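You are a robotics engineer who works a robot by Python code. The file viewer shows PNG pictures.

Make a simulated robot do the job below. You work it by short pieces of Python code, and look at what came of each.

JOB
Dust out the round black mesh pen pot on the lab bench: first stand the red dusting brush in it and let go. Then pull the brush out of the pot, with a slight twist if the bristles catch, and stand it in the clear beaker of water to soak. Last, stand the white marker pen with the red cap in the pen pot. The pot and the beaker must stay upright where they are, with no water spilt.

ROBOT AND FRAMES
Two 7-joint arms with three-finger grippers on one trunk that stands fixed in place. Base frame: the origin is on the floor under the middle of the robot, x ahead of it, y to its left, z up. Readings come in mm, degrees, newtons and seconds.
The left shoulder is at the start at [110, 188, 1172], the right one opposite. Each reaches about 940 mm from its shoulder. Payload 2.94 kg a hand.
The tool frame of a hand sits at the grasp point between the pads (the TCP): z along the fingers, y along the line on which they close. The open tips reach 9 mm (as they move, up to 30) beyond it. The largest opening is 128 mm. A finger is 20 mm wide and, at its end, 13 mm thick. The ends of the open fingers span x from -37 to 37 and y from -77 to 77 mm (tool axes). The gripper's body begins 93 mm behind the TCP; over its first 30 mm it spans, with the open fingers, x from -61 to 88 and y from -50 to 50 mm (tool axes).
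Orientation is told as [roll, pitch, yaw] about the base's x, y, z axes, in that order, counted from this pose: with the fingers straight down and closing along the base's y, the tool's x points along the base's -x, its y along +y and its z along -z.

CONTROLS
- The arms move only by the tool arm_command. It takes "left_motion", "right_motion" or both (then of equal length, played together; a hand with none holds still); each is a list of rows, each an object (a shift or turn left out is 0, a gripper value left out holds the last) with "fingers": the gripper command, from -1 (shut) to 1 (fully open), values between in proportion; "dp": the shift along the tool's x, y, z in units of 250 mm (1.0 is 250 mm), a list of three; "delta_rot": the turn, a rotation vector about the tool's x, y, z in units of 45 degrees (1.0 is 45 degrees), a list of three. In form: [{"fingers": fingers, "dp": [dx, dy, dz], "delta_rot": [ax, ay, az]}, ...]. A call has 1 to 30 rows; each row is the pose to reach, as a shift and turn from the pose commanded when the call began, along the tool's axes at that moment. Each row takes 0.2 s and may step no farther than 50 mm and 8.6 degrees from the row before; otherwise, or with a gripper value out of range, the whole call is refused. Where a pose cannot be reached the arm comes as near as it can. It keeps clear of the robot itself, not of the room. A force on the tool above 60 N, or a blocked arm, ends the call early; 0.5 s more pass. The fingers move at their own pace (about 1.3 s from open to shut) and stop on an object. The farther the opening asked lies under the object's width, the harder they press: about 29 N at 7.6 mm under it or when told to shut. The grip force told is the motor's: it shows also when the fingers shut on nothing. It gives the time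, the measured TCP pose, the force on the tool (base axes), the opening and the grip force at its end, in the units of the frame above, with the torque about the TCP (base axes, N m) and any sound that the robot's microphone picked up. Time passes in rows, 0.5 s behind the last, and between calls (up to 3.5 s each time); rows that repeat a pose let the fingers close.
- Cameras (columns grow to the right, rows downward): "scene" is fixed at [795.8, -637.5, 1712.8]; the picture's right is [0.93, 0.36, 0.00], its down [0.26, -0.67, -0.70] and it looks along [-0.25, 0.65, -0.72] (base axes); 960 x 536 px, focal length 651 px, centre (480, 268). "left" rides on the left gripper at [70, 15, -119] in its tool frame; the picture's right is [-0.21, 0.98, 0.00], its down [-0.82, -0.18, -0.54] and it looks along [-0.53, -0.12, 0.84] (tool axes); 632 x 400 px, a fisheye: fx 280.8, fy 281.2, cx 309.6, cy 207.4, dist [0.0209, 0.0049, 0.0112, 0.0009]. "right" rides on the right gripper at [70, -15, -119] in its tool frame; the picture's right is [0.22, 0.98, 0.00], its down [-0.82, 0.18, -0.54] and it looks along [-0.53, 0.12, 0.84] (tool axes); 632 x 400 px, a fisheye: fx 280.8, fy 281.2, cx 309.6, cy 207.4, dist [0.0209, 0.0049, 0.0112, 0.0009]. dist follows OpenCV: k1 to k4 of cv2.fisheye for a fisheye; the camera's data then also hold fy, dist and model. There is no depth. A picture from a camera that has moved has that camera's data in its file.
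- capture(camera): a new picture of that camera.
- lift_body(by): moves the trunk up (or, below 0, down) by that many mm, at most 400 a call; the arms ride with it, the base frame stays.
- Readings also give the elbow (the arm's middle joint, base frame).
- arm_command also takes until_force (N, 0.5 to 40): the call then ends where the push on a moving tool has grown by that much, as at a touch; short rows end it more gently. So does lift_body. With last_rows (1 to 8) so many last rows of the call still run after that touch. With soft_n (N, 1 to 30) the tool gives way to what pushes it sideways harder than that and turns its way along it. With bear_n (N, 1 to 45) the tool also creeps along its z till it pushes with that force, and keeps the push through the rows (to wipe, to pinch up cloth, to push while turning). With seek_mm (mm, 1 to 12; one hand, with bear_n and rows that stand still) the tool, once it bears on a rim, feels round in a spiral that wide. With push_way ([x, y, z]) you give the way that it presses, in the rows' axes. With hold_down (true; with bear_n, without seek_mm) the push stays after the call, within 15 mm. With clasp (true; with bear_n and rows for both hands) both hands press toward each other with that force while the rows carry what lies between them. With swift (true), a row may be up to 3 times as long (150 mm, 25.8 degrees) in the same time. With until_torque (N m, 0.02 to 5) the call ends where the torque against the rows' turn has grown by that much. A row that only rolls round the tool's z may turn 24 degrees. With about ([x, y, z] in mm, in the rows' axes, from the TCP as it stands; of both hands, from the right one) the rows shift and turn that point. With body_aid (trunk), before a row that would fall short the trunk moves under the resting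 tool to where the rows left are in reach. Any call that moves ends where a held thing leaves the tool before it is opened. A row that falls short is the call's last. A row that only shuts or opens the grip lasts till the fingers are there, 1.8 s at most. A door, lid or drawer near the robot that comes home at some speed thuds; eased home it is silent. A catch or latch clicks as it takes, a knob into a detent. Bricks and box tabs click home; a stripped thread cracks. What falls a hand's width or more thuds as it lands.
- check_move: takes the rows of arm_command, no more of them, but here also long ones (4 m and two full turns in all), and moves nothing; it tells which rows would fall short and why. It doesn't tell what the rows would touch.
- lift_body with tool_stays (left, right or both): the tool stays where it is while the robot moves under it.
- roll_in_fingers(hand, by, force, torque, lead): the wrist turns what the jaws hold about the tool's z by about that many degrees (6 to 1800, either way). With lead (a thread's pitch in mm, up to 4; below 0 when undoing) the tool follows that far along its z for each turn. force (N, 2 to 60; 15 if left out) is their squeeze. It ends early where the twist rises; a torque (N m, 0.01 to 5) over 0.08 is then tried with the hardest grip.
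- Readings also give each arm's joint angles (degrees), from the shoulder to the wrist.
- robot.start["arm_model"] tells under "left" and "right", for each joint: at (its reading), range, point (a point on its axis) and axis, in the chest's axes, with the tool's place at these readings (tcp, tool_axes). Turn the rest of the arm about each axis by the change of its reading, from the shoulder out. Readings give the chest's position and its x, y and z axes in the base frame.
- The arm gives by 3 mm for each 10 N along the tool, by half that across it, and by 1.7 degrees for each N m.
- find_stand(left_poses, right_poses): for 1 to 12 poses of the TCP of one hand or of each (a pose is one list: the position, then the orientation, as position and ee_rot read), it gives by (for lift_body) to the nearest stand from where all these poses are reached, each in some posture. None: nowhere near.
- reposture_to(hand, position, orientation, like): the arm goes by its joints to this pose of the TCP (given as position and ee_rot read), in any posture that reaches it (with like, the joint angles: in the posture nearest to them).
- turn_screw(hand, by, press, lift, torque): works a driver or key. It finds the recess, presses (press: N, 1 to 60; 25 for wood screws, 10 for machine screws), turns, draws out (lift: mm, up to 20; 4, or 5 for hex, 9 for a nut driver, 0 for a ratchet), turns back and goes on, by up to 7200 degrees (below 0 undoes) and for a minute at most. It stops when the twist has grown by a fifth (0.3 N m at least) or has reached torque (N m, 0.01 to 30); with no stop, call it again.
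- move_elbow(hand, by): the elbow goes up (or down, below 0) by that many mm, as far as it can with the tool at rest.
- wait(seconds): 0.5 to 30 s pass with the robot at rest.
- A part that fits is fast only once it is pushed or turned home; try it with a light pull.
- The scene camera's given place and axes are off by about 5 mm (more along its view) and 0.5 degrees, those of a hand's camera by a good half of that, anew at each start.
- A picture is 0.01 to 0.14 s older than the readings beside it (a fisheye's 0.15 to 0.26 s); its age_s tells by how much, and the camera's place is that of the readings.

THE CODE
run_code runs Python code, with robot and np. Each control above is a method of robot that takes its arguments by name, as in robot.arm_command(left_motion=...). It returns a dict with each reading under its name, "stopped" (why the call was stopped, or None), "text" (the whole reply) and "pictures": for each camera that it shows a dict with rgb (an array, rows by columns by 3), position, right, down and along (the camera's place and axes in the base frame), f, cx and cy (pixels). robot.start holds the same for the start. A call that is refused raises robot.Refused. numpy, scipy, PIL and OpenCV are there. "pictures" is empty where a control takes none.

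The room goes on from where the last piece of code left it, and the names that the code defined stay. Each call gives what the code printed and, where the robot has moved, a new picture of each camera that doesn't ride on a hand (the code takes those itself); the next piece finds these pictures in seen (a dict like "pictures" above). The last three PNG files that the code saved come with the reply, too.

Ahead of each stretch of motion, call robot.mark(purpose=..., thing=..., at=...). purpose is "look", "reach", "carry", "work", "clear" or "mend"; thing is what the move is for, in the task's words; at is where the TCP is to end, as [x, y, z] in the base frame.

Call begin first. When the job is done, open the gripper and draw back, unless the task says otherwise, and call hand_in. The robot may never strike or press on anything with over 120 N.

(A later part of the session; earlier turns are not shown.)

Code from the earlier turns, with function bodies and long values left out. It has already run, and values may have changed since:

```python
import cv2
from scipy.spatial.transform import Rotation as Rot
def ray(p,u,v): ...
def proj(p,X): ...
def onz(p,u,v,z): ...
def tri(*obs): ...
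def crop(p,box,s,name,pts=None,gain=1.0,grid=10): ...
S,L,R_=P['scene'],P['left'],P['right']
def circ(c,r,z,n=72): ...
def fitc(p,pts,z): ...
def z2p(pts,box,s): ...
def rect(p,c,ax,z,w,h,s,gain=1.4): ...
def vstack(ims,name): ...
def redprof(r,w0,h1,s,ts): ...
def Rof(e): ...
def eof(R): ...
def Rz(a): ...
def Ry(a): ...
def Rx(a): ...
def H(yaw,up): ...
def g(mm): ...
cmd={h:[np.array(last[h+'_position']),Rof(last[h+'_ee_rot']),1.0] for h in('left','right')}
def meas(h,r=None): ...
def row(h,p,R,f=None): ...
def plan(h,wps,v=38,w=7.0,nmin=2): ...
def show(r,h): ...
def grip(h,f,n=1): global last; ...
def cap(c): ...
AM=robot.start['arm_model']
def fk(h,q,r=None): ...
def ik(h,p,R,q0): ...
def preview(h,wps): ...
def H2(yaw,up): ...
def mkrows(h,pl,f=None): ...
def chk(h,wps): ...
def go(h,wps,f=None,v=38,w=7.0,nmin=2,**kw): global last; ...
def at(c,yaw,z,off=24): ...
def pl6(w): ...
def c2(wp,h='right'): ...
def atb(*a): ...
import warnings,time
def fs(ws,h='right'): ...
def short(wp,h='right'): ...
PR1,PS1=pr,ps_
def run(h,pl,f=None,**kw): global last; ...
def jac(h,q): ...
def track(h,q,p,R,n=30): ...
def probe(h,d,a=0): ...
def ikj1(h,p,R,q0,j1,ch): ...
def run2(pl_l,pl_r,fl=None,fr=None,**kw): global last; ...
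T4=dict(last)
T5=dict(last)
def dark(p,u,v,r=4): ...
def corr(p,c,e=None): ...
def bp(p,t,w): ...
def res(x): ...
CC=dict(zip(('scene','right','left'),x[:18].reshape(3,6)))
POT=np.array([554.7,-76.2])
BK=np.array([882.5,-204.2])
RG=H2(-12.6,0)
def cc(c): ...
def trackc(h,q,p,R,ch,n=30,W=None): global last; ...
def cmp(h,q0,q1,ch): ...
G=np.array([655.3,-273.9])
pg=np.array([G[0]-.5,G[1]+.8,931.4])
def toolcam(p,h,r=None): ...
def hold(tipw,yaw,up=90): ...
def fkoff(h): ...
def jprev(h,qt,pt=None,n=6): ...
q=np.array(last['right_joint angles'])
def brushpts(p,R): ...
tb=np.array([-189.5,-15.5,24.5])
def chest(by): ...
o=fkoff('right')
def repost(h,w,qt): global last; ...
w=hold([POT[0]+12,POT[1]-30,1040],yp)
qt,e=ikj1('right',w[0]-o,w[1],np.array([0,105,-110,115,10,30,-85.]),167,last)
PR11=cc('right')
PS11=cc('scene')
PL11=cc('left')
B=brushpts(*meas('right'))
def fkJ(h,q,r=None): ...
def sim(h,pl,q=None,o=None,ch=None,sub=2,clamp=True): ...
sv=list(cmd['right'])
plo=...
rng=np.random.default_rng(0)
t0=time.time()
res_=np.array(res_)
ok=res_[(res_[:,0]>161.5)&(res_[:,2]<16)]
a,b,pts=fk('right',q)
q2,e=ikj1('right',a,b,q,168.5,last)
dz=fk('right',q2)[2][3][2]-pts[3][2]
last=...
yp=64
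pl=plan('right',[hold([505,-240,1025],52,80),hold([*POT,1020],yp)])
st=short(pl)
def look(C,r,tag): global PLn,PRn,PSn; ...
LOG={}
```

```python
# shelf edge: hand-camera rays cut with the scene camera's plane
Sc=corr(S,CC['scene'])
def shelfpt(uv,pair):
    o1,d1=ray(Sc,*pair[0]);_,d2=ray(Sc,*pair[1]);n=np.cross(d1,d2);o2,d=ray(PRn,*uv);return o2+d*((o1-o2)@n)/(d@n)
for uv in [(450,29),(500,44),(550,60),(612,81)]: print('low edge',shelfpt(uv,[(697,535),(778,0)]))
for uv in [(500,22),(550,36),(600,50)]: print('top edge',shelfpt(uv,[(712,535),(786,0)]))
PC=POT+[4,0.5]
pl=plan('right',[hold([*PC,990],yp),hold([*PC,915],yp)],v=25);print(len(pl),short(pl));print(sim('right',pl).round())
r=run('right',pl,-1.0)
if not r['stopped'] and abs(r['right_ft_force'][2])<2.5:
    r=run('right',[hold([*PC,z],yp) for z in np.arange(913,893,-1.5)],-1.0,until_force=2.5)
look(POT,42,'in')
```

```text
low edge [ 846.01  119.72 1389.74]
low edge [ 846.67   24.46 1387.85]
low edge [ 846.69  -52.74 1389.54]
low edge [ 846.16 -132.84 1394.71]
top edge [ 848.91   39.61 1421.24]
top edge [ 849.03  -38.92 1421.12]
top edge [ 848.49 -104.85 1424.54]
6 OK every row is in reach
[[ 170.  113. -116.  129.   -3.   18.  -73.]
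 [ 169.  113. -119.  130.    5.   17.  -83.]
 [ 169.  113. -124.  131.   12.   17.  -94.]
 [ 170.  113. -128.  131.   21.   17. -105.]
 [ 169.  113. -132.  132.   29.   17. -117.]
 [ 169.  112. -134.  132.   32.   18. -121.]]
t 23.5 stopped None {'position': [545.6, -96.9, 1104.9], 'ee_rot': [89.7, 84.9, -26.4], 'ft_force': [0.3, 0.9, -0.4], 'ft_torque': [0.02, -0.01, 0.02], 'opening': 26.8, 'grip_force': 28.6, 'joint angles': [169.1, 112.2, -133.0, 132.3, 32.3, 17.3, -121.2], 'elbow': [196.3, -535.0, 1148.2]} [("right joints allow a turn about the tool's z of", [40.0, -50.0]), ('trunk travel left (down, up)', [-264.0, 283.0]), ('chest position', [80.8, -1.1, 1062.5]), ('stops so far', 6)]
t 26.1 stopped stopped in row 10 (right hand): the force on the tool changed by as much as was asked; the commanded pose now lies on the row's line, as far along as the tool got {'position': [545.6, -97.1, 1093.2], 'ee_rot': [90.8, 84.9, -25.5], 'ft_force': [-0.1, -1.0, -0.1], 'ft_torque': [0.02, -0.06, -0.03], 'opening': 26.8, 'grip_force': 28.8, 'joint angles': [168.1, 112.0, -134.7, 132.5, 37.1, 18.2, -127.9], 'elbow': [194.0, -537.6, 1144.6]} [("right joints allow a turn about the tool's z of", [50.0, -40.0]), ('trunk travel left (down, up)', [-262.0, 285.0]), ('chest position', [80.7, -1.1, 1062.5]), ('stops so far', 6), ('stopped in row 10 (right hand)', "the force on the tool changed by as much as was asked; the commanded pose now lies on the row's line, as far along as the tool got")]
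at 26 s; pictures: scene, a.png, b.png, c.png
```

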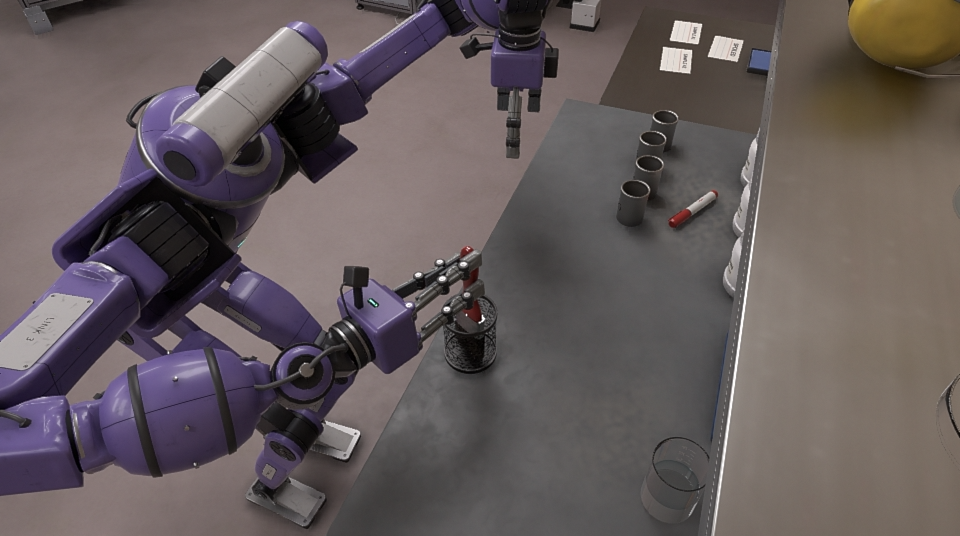

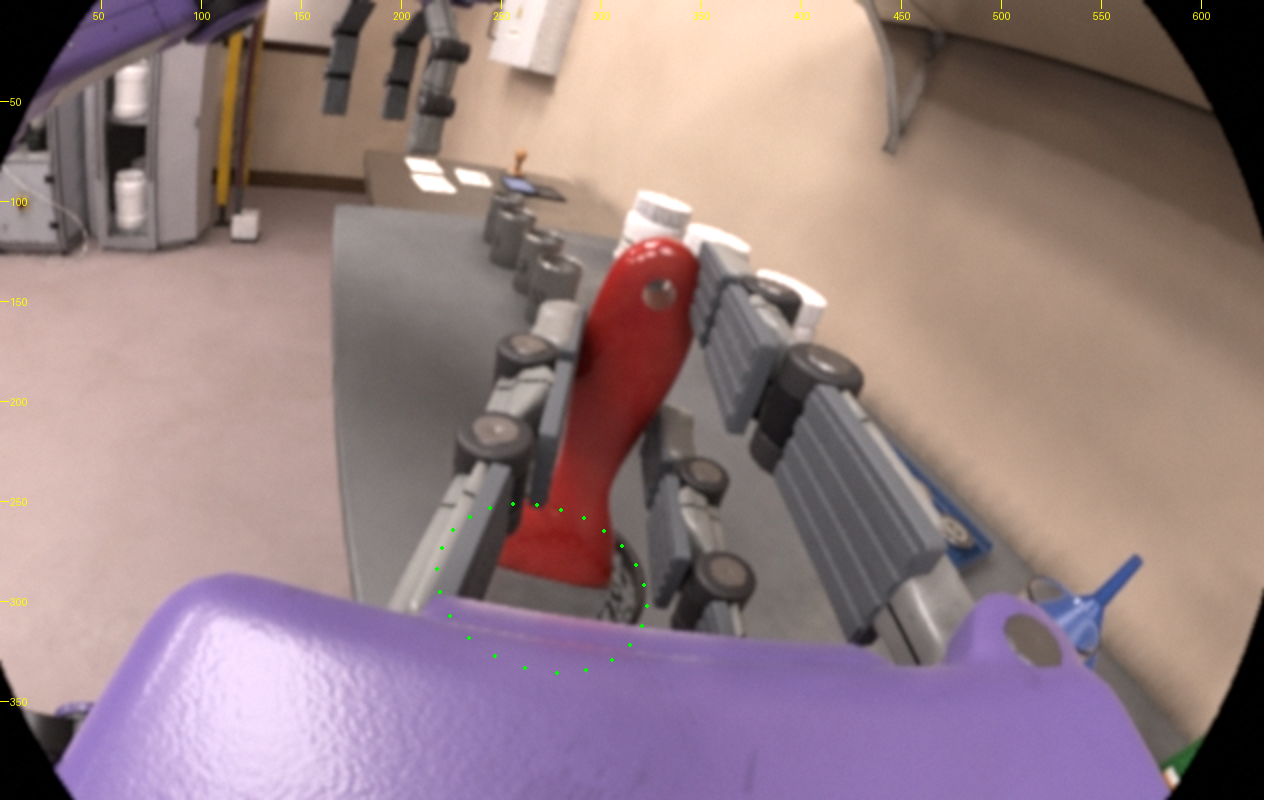

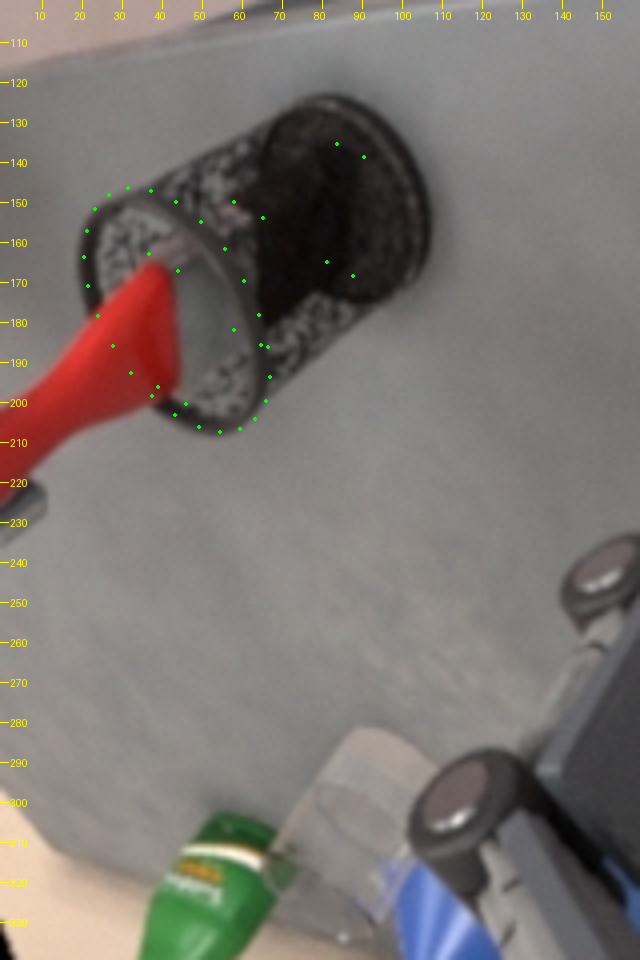

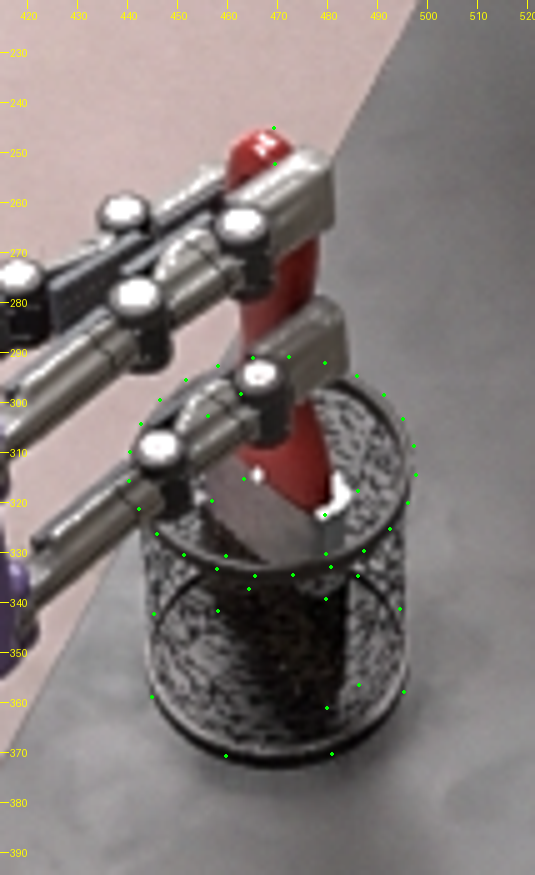

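```python
cmd['right'][0],cmd['right'][1]=hold([*PC,903.2],yp)
robot.mark(purpose='clear',thing='red dusting brush standing in the pen pot',at=list(map(float,cmd['right'][0])))
grip('right',1.0,1)
last=robot.wait(seconds=1.5);show(last,'right')
look(POT,42,'free')
```

```text
t 27.2 stopped None {'position': [545.8, -97.4, 1093.2], 'ee_rot': [90.5, 84.9, -25.5], 'ft_force': [0.1, -0.1, -0.4], 'mean force': [0.18, 0.0, 0.07], 'ft_torque': [-0.01, -0.02, 0.01], 'opening': 127.9, 'grip_force': 0.1, 'joint angles': [168.0, 112.0, -134.6, 132.5, 36.8, 18.3, -127.7], 'elbow': [194.0, -537.6, 1144.6]} [("right joints allow a turn about the tool's z of", [50.0, -40.0]), ('trunk travel left (down, up)', [-262.0, 285.0]), ('chest position', [80.9, -1.1, 1062.5]), ('stops so far', 6)]
t 28.8 stopped None {'position': [545.8, -97.4, 1093.1], 'ee_rot': [90.5, 84.9, -25.6], 'ft_force': [-0.5, -0.4, 0.4], 'mean force': [0.15, 0.28, -0.14], 'ft_torque': [-0.01, -0.01, 0.01], 'opening': 127.9, 'grip_force': 0.1, 'joint angles': [168.0, 112.0, -134.6, 132.5, 36.8, 18.3, -127.7], 'elbow': [194.0, -537.6, 1144.6]} [('trunk travel left (down, up)', [-262.0, 285.0]), ('chest position', [80.9, -1.1, 1062.5]), ('stops so far', 6)]
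at 29 s; pictures: scene, a.png, b.png, c.png
```

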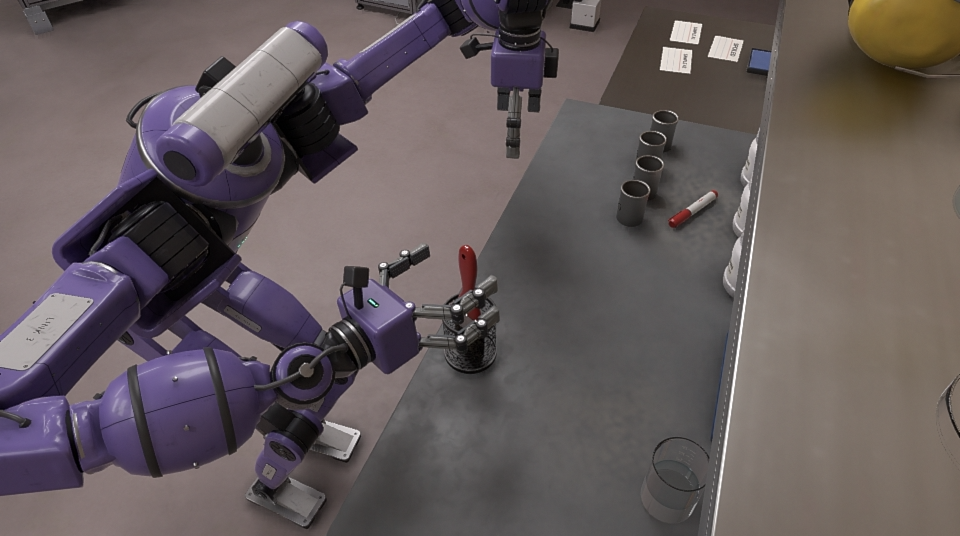

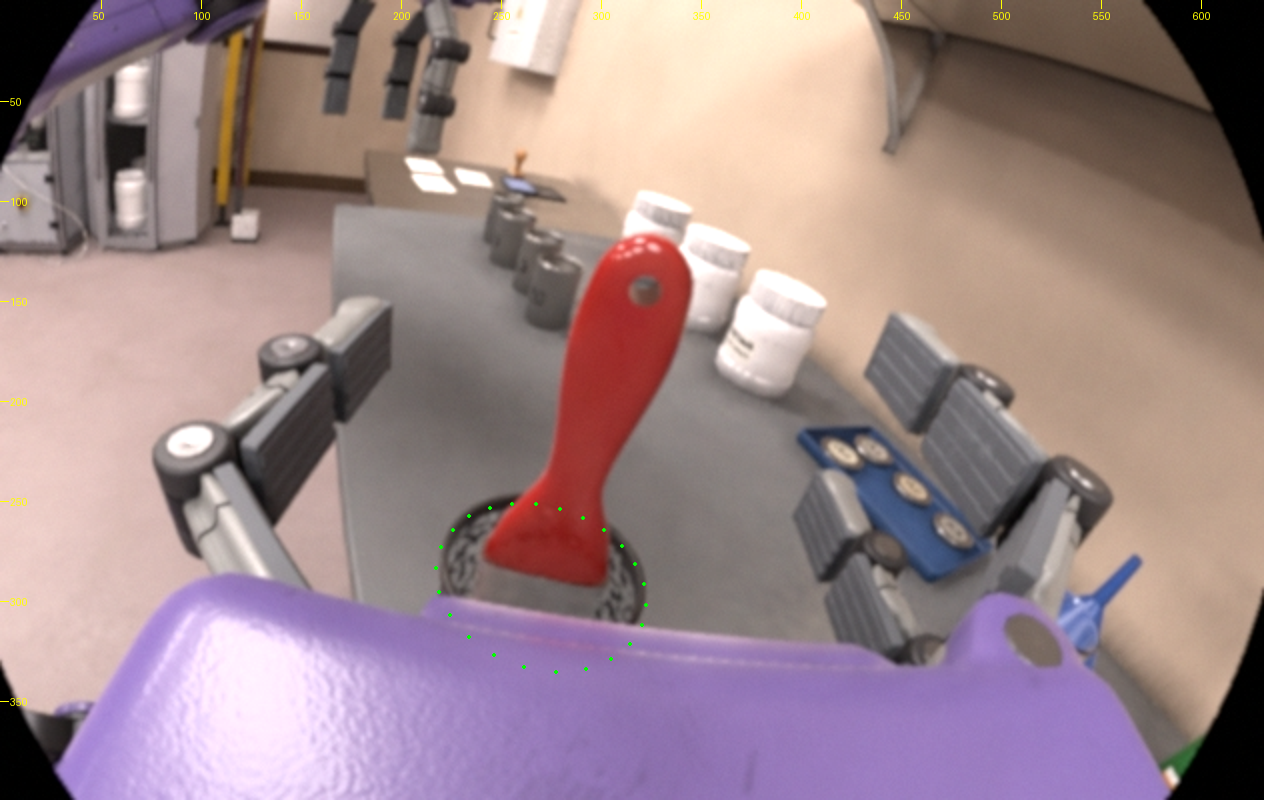

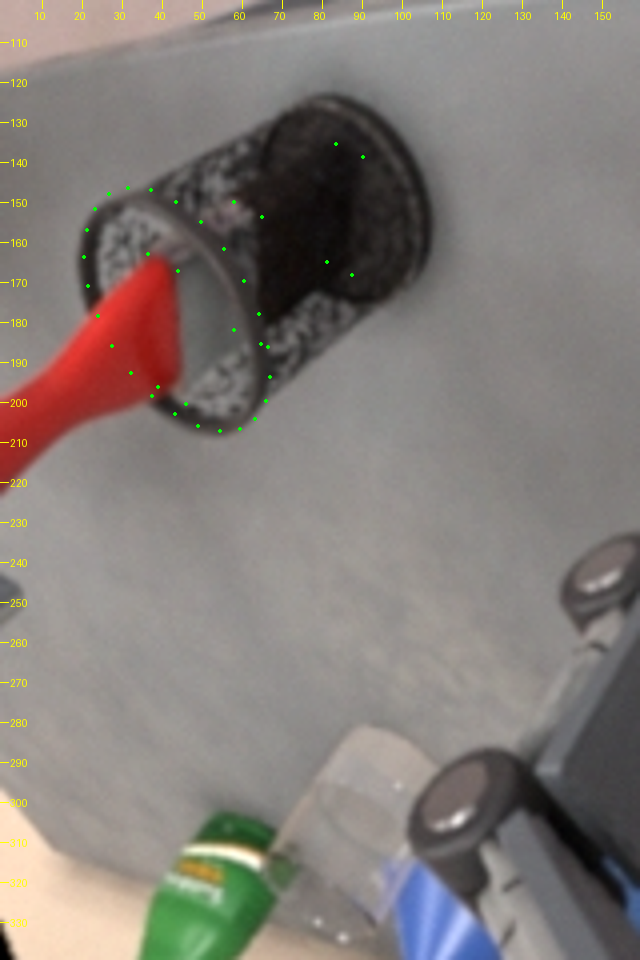

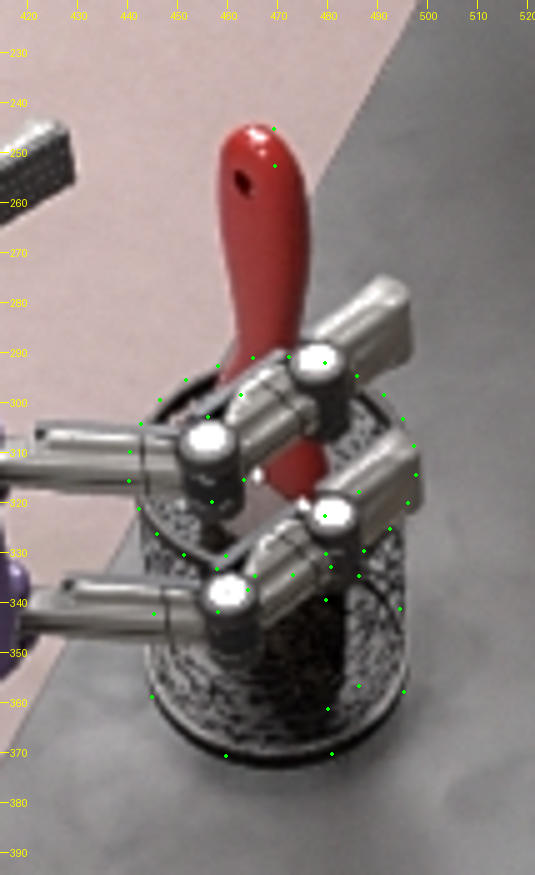

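```python
p0,Rc=cmd['right'][:2];p1=p0+Rc@[0,-2.2,3.5]
robot.mark(purpose='reach',thing='red dusting brush in the pen pot',at=list(map(float,p1)))
r=run('right',[(p0+(p1-p0)*s,Rc) for s in(.3,.7,1,1,1,1)],-1.0)
if not r['stopped'] and 20<r['right_opening']<32:
    tb=tb+[0,0,-3.5]
    tw=p1+Rc@tb
    robot.mark(purpose='work',thing='pull the red dusting brush out of the pen pot',at=list(map(float,p1+[0,0,120])))
    r=run('right',[hold(tw+[0,0,z],yp+a) for z,a in((3,.5),(10,1.5),(20,3),(28,4))],-1.0)
look(POT,42,'pull')
```

```text
t 30.5 stopped None {'position': [544.0, -93.9, 1092.0], 'ee_rot': [90.6, 84.7, -25.6], 'ft_force': [-0.2, 0.4, 0.5], 'mean force': [-0.04, 0.21, 0.34], 'ft_torque': [-0.01, -0.04, 0.0], 'opening': 27.1, 'grip_force': 28.9, 'joint angles': [168.0, 111.5, -134.8, 132.8, 39.3, 17.9, -130.3], 'elbow': [198.6, -536.7, 1147.4]} [("right joints allow a turn about the tool's z of", [70.0, -40.0]), ('trunk travel left (down, up)', [-262.0, 285.0]), ('chest position', [80.9, -1.1, 1062.5]), ('stops so far', 6)]
t 31.7 stopped None {'position': [548.6, -95.0, 1118.5], 'ee_rot': [88.8, 84.8, -23.2], 'ft_force': [-0.2, -0.6, -0.5], 'ft_torque': [0.01, 0.03, 0.04], 'opening': 27.1, 'grip_force': 29.4, 'joint angles': [167.8, 110.3, -130.3, 128.7, 26.2, 22.7, -113.2], 'elbow': [203.9, -534.3, 1158.1]} [("right joints allow a turn about the tool's z of", [280.0, -60.0]), ('trunk travel left (down, up)', [-262.0, 285.0]), ('chest position', [80.7, -1.0, 1062.5]), ('stops so far', 6)]
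at 32 s; pictures: scene, a.png, b.png, c.png
```

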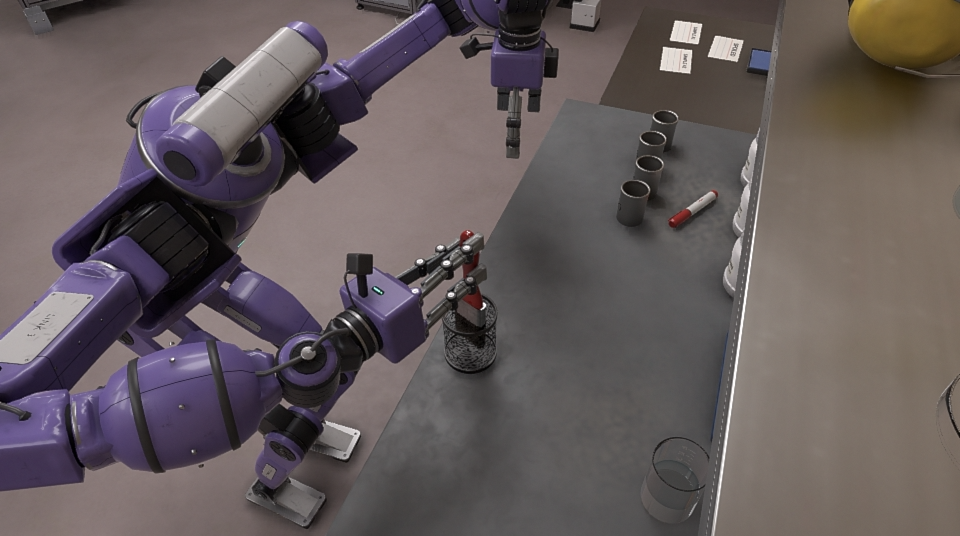

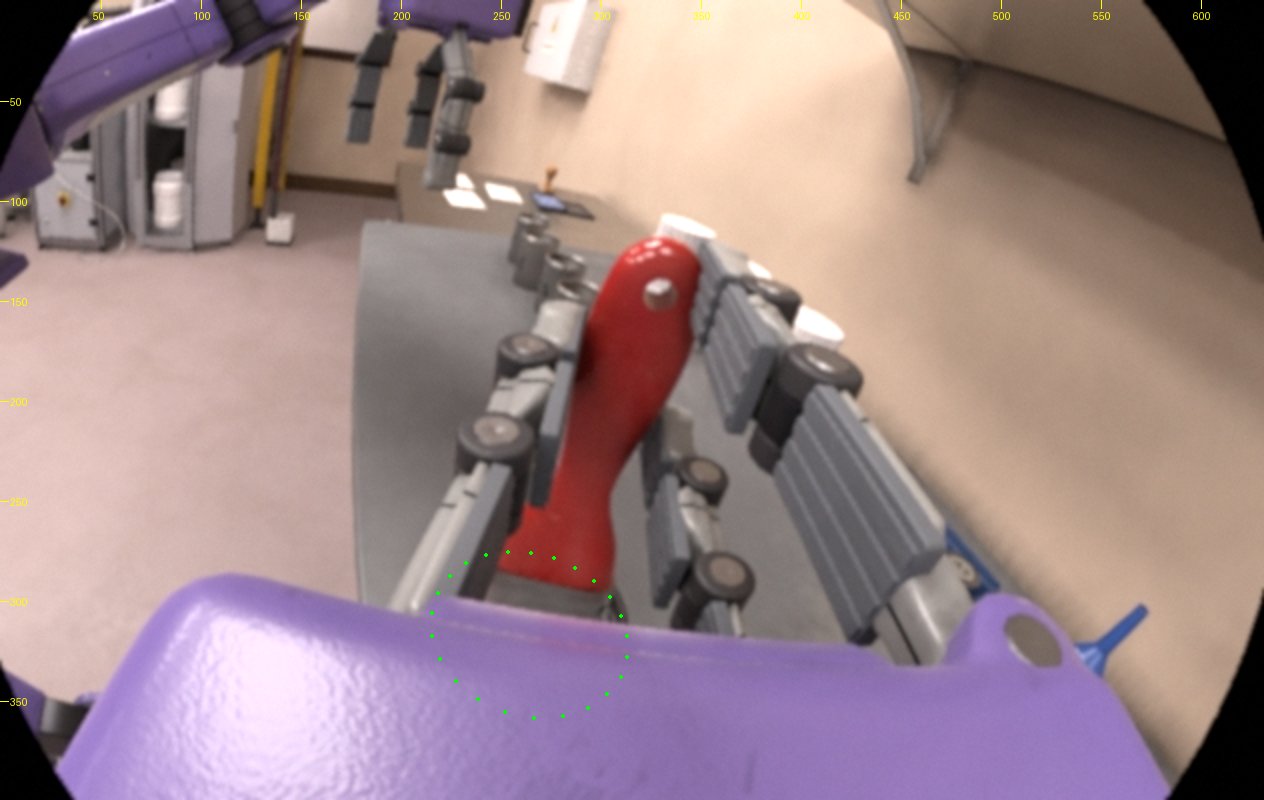

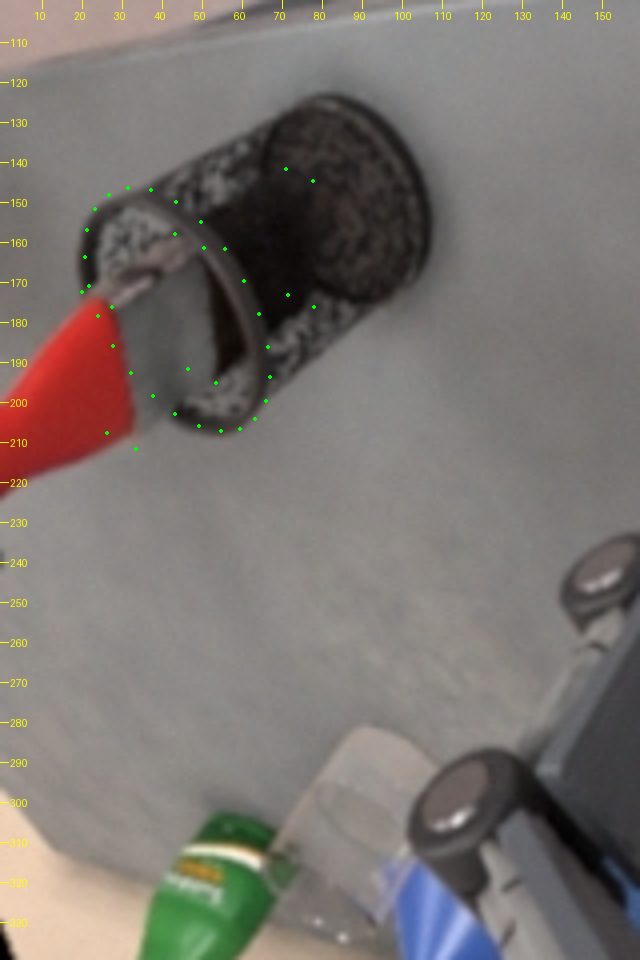

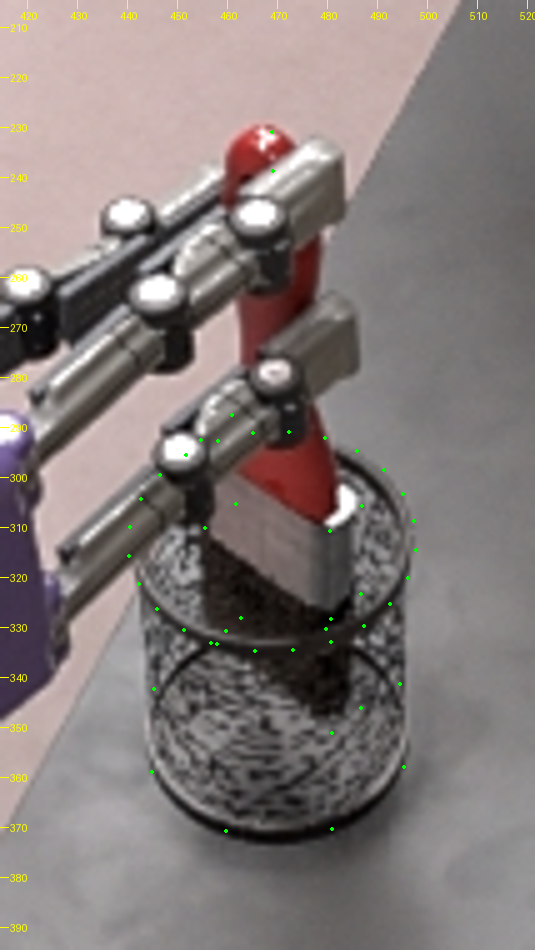

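```python
PC2=tw[:2]
def seg(a,b,n):
    rv=Rot.from_matrix(b[1]@a[1].T).as_rotvec();return [(a[0]+(b[0]-a[0])*s,Rot.from_rotvec(rv*s).as_matrix()@a[1]) for s in np.linspace(0,1,n+1)[1:]]
o=fkoff('right')
for yb in (32,38,45,52):
  for zh in (1015,1065,1115):
    pl=plan('right',[hold([*PC2,1000],68),hold([PC2[0]+25,PC2[1]-8,1025],67),hold([*BK,zh],yb)]);Q=sim('right',pl)
    print(yb,zh,'carry J1min',Q[:,0].min().round(),'J6min',Q[:,5].min().round(),Q[-1].round(),short(pl))
  for by in(-50,-100):
    w=hold([*BK,1015],yb);q0,e=ikj1('right',w[0]-o,w[1],np.array([0,83,-115,70,10,25,-80.]),168,chest(by))
    Q=sim('right',seg(w,hold([*BK,905],yb),8),q0,o,chest(by));Q2=sim('right',seg(w,hold([*BK,905],yb,81),8),q0,o,chest(by))
    print('     by',by,q0.round(),'->',Q[-1].round(),'lean',Q2[-1].round())
```

```text
32 1015 carry J1min 148.0 J6min 8.0 [ 148.   84. -107.   82.   29.    8. -103.] row 11, 12 (row 11:  body; short by 42.0 mm and 6.0 degrees
32 1065 carry J1min 158.0 J6min 10.0 [ 158.   81. -116.   78.   17.   10.  -86.] OK every row is in reach
32 1115 carry J1min 165.0 J6min 14.0 [ 165.   78. -122.   72.    7.   14.  -72.] OK every row is in reach
     by -50 [ 168.   81. -127.   80.   38.   11. -104.] -> [ 132.   87.  -90.   87.   46.    5. -128.] lean [ 159.   77. -127.   79.   39.   10. -106.]
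     by -100 [ 168.   83. -115.   77.  -17.   12.  -53.] -> [143.  88. -94.  87. -13.   5. -66.] lean [ 161.   80. -117.   78.  -17.   11.  -54.]
38 1015 carry J1min 149.0 J6min 19.0 [ 149.   82. -112.   76.   29.   19. -101.] row 12 (row 12:  body; short by 31.0 mm and 4.0 degrees
38 1065 carry J1min 156.0 J6min 21.0 [ 156.   80. -116.   72.   19.   21.  -88.] OK every row is in reach
38 1115 carry J1min 161.0 J6min 22.0 [ 161.   78. -118.   66.   11.   24.  -77.] OK every row is in reach
     by -50 [ 168.   79. -131.   74.   38.   23. -102.] -> [ 148.   84. -114.   81.   50.   19. -125.] lean [ 160.   75. -132.   73.   38.   22. -104.]
     by -100 [ 168.   81. -118.   71.    6.   22.  -74.] -> [ 147.   87. -101.   81.   15.   15.  -93.] lean [ 161.   79. -120.   73.    6.   20.  -76.]
45 1015 carry J1min 149.0 J6min 22.0 [ 149.   79. -114.   67.   28.   32.  -99.] row 12 (row 12:  body; short by 20.0 mm and 2.0 degrees
45 1065 carry J1min 153.0 J6min 22.0 [ 153.   78. -115.   63.   21.   34.  -89.] OK every row is in reach
45 1115 carry J1min 157.0 J6min 22.0 [ 157.   75. -116.   56.   15.   37.  -80.] OK every row is in reach
     by -50 [ 168.   75. -139.   65.   43.   38. -102.] -> [ 155.   79. -131.   73.   52.   35. -120.] lean [ 160.   71. -140.   66.   43.   36. -105.]
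     by -100 [ 168.   78. -124.   62.   19.   35.  -84.] -> [ 154.   83. -115.   73.   28.   30. -101.] lean [ 162.   75. -126.   65.   19.   33.  -87.]
52 1015 carry J1min 146.0 J6min 22.0 [ 146.   75. -115.   56.   28.   46.  -97.] row 12, 13 (row 12:  body; short by 41.0 mm and 2.0 degrees
52 1065 carry J1min 150.0 J6min 22.0 [ 150.   73. -115.   51.   23.   48.  -89.] row 12, 13 (row 12:  body; short by 42.0 mm and 2.0 degrees
52 1115 carry J1min 153.0 J6min 22.0 [ 153.   70. -114.   43.   18.   52.  -81.] row 12, 13 (row 12:  body; short by 30.0 mm and 1.0 degrees
     by -50 [ 168.   65. -156.   54.   59.   57. -104.] -> [ 160.   69. -152.   62.   64.   55. -119.] lean [ 161.   62. -157.   56.   59.   54. -108.]
     by -100 [ 168.   71. -135.   51.   34.   51.  -89.] -> [ 159.   77. -130.   63.   39.   46. -105.] lean [ 163.   70. -136.   56.   32.   48.  -94.]
at 32 s; pictures: scene
```

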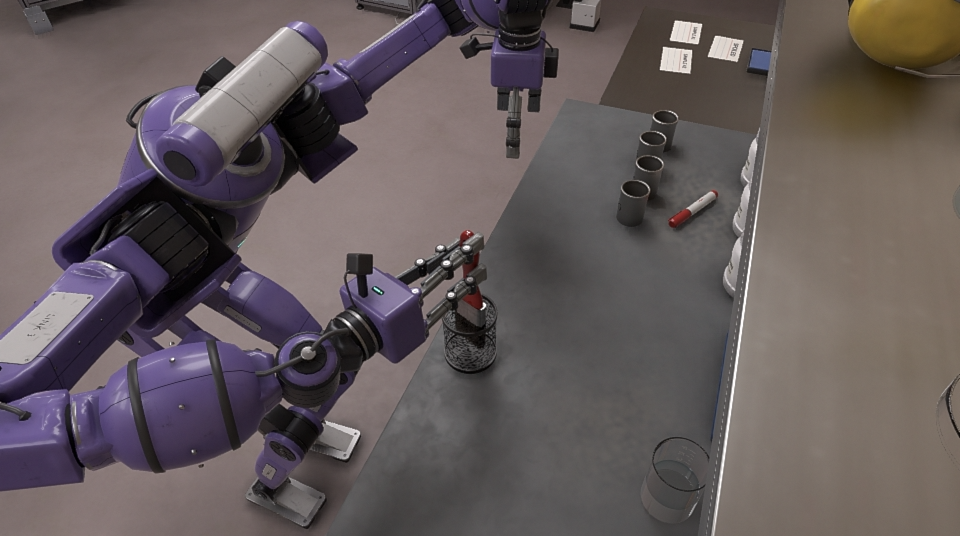

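```python
yb=35
pl=plan('right',[hold([*PC2,1005],68),hold([PC2[0]+25,PC2[1]-8,1032],67),hold([*BK,1105],yb)],v=34);Q=sim('right',pl);st=short(pl);print(st)
for (p,R),qq in zip(pl,Q):print((p+R@tb).round(),qq.round())
if st.startswith('OK'):
    robot.mark(purpose='carry',thing='red dusting brush into the beaker of water',at=list(map(float,hold([*BK,904],yb,82)[0])))
    r=run('right',pl,-1.0)
look(BK,35,'bk0')
```

```text
OK every row is in reach
[557. -75. 944.] [ 169.  110. -129.  128.   23.   22. -108.]
[557. -75. 978.] [ 169.  111. -123.  127.   14.   22.  -94.]
[ 557.  -75. 1008.] [ 169.  110. -118.  125.    7.   23.  -83.]
[ 583.  -83. 1033.] [ 169.  107. -116.  120.    6.   25.  -80.]
[ 609.  -92. 1046.] [ 169.  105. -116.  115.    6.   26.  -79.]
[ 637. -102. 1058.] [ 169.  102. -116.  110.    7.   27.  -79.]
[ 666. -113. 1069.] [ 169.   99. -116.  105.    7.   27.  -79.]
[ 696. -125. 1079.] [ 168.   97. -116.  100.    7.   27.  -78.]
[ 728. -137. 1088.] [ 168.   94. -117.   95.    8.   26.  -78.]
[ 761. -151. 1095.] [ 167.   91. -117.   90.    8.   25.  -78.]
[ 797. -166. 1100.] [ 165.   88. -117.   84.    8.   23.  -77.]
[ 834. -182. 1103.] [ 164.   84. -117.   79.    9.   21.  -77.]
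[ 870. -198. 1105.] [ 162.   80. -118.   73.    9.   19.  -76.]
[ 883. -204. 1105.] [ 162.   79. -118.   70.    9.   18.  -76.]
t 34.9 stopped None {'position': [865.5, -219.2, 1294.8], 'ee_rot': [90.0, 84.8, -54.8], 'ft_force': [-0.2, -0.4, -0.8], 'ft_torque': [0.01, -0.01, -0.06], 'opening': 27.1, 'grip_force': 28.8, 'joint angles': [162.0, 78.9, -119.2, 69.9, 11.5, 19.1, -77.9], 'elbow': [344.3, -429.1, 1247.0]} [("right joints allow a turn about the tool's z of", [260.0, -10.0]), ('trunk travel left (down, up)', [-262.0, 285.0]), ('chest position', [80.8, -1.1, 1062.7]), ('stops so far', 6)]
at 35 s; pictures: scene, a.png, b.png, c.png
```

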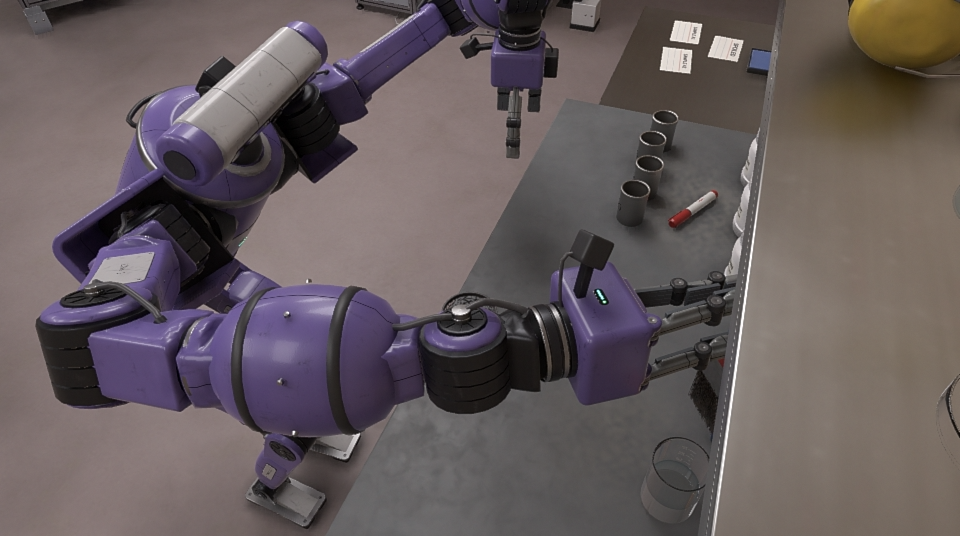

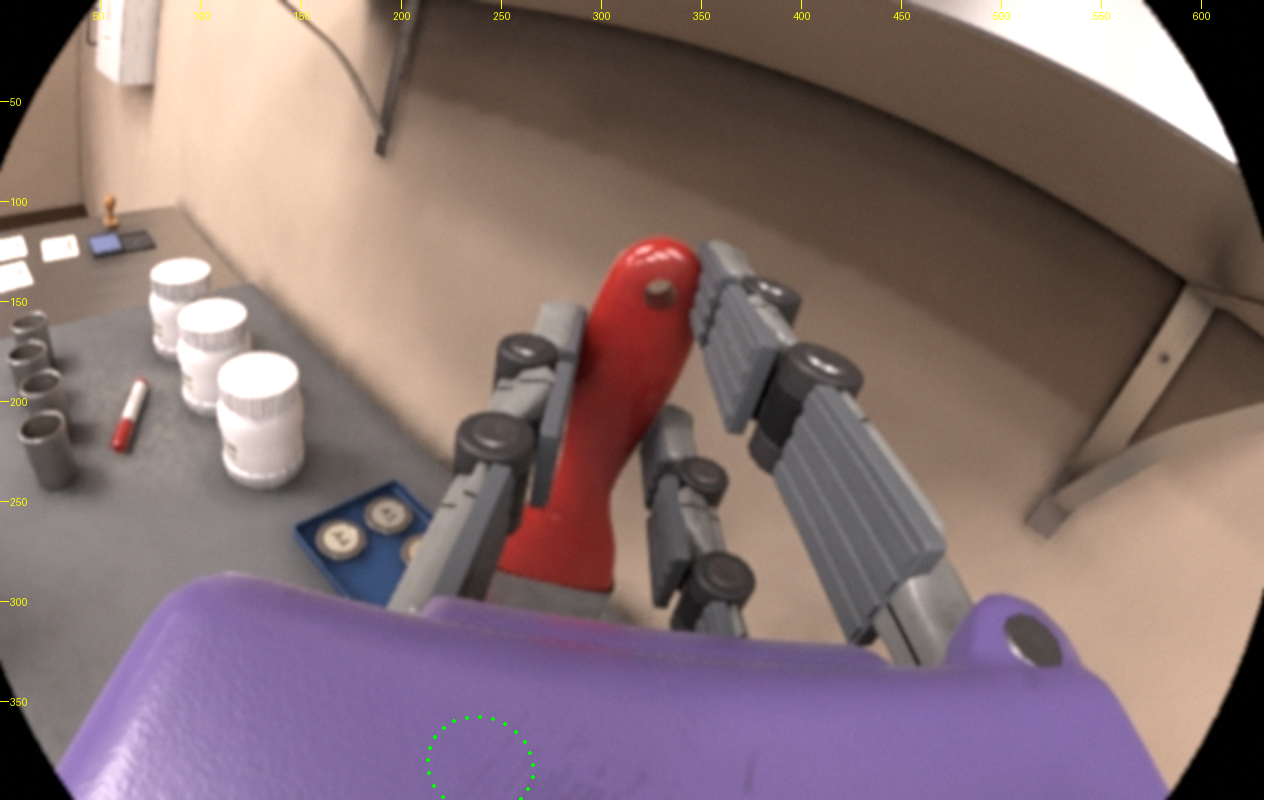

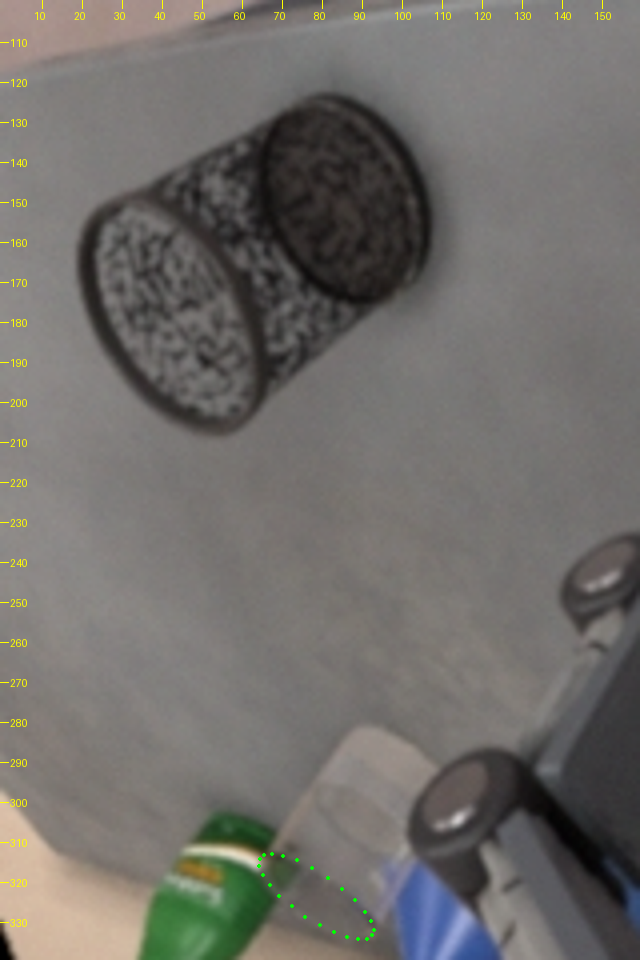

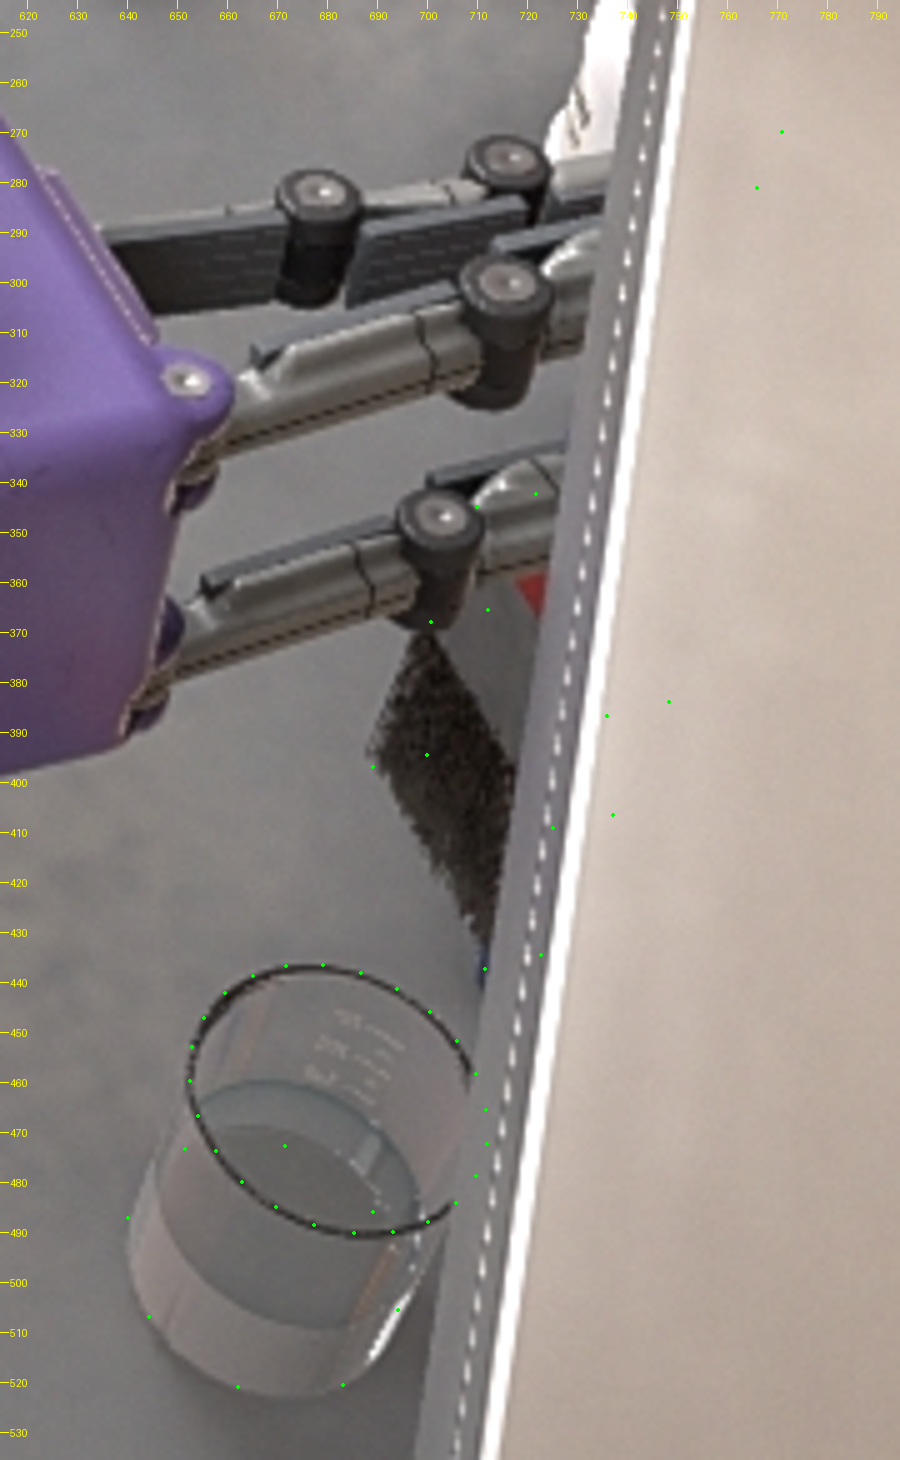

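```python
def simlift(h,q,b0,b1,stay=False):
    q=np.array(q,float);a,b,_=fk(h,q,chest(b0))
    for by in np.linspace(b0,b1,21)[1:]:
        q=sim(h,[(a+[0,0,0 if stay else by-b0],b)],q,np.zeros(3),chest(by),1)[-1]
    return q.round(1)
print(simlift('right',T4['right_joint angles'],103,0),T5['right_joint angles'])
print(simlift('left',T4['left_joint angles'],103,0),T5['left_joint angles'])
print(simlift('right',last['right_joint angles'],0,-95),simlift('left',last['left_joint angles'],0,-95))
A=LOG['above'][0];B_=LOG['bk0'][0]
print('bracket foot',tri((A,430,109),(B_,190,76)))
o_,d_=ray(A,408,18);yb_=tri((A,430,109),(B_,190,76))[0][1];print('bracket front',o_+d_*(yb_-o_[1])/d_[1]);o_,d_=ray(A,423,52);print(o_+d_*(yb_-o_[1])/d_[1])
print('cap',tri((Sc,671.8,222.8),(B_,59.5,223),(corr(PR1,CC['right']),530,235.5)),'tail',tri((Sc,714,192.5),(B_,70.5,191),(LOG['bk0'][2],408,311)))
for d in ([30,0,0],[60,0,0],[60,0,40],[100,0,60]):print(d,sim('left',seg(meas('left'),(meas('left')[0]+d,meas('left')[1]),4))[-1].round())
```

```text
[ 169.5   72.  -133.2   80.7  -52.8   83.8   38. ] [162.4, 75.3, -121.6, 81.9, -59.2, 87.1, 41.6]
[ 139.5   89.8  -65.1  105.9  117.  -114.6   69.8] [137.2, 89.8, -63.4, 106.4, 116.5, -114.1, 69.9]
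[ 169.5   82.3 -120.7   74.7    6.5   16.8  -74.6] [ 140.7   91.8  -60.8  109.4  117.5 -115.3   72.2]
bracket foot (array([1142.23,  321.61, 1230.93]), array([3.14, 3.14]))
bracket front [ 933.63  321.61 1421.91]
[1021.56  321.61 1366.71]
cap (array([800.69, 335.82, 901.21]), array([3.82, 6.99, 3.57])) tail (array([862.27, 451.73, 905.79]), array([4.83, 5.18, 0.82]))
[30, 0, 0] [ 137.   87.  -64.  101.  114. -115.   67.]
[60, 0, 0] [ 137.   83.  -65.   95.  111. -115.   63.]
[60, 0, 40] [ 141.   81.  -64.   89.  111. -120.   63.]
[100, 0, 60] [ 143.   75.  -65.   77.  106. -123.   56.]
at 35 s; pictures: none, as the robot has not moved
```

```python
robot.mark(purpose='carry',thing='red dusting brush into the beaker of water',at=list(map(float,hold([*BK,904],yb,82)[0])))
last=robot.lift_body(by=-90);show(last,'right');show(last,'left')
for h in('left','right'):cmd[h][0],cmd[h][1]=meas(h)
pm,Rm=meas('right');print('tip',pm+Rm@tb)
look(BK,35,'bk1')
B=brushpts(pm,Rm);rim=circ(BK,35,991,24);crop(PLn,(0,230,200,400),5,'b.png',pts=proj(PLn,np.r_[B,rim]),gain=1.7)
```

```text
t 35.8 stopped the arm was blocked (arm near the robot's body); the commanded pose is now the measured one {'position': [863.7, -215.2, 1281.4], 'ee_rot': [90.6, 84.6, -54.4], 'ft_force': [-1.4, 0.0, -1.4], 'ft_torque': [-0.01, -0.02, -0.02], 'opening': 27.1, 'grip_force': 28.8, 'joint angles': [162.0, 79.4, -118.5, 71.1, 10.7, 18.0, -77.7], 'elbow': [345.6, -427.7, 1238.1]} [('trunk travel left (down, up)', [-253.0, 294.0]), ('chest position', [81.0, -0.1, 1053.7]), ('stops so far', 7)]
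t 35.8 stopped the arm was blocked (arm near the robot's body); the commanded pose is now the measured one {'position': [509.1, 249.9, 1088.0], 'ee_rot': [0.0, 0.1, 15.0], 'ft_force': [-0.8, 0.0, 0.7], 'ft_torque': [0.0, -0.03, -0.04], 'opening': 128.2, 'grip_force': 0.1, 'joint angles': [136.1, 89.8, -61.4, 106.8, 116.4, -114.7, 70.4], 'elbow': [320.4, 480.4, 1173.6]} [('trunk travel left (down, up)', [-253.0, 294.0]), ('chest position', [81.0, -0.1, 1053.7]), ('stops so far', 7)]
tip [ 882.43 -205.01 1091.3 ]
at 36 s; pictures: scene, a.png, c.png, b.png
```

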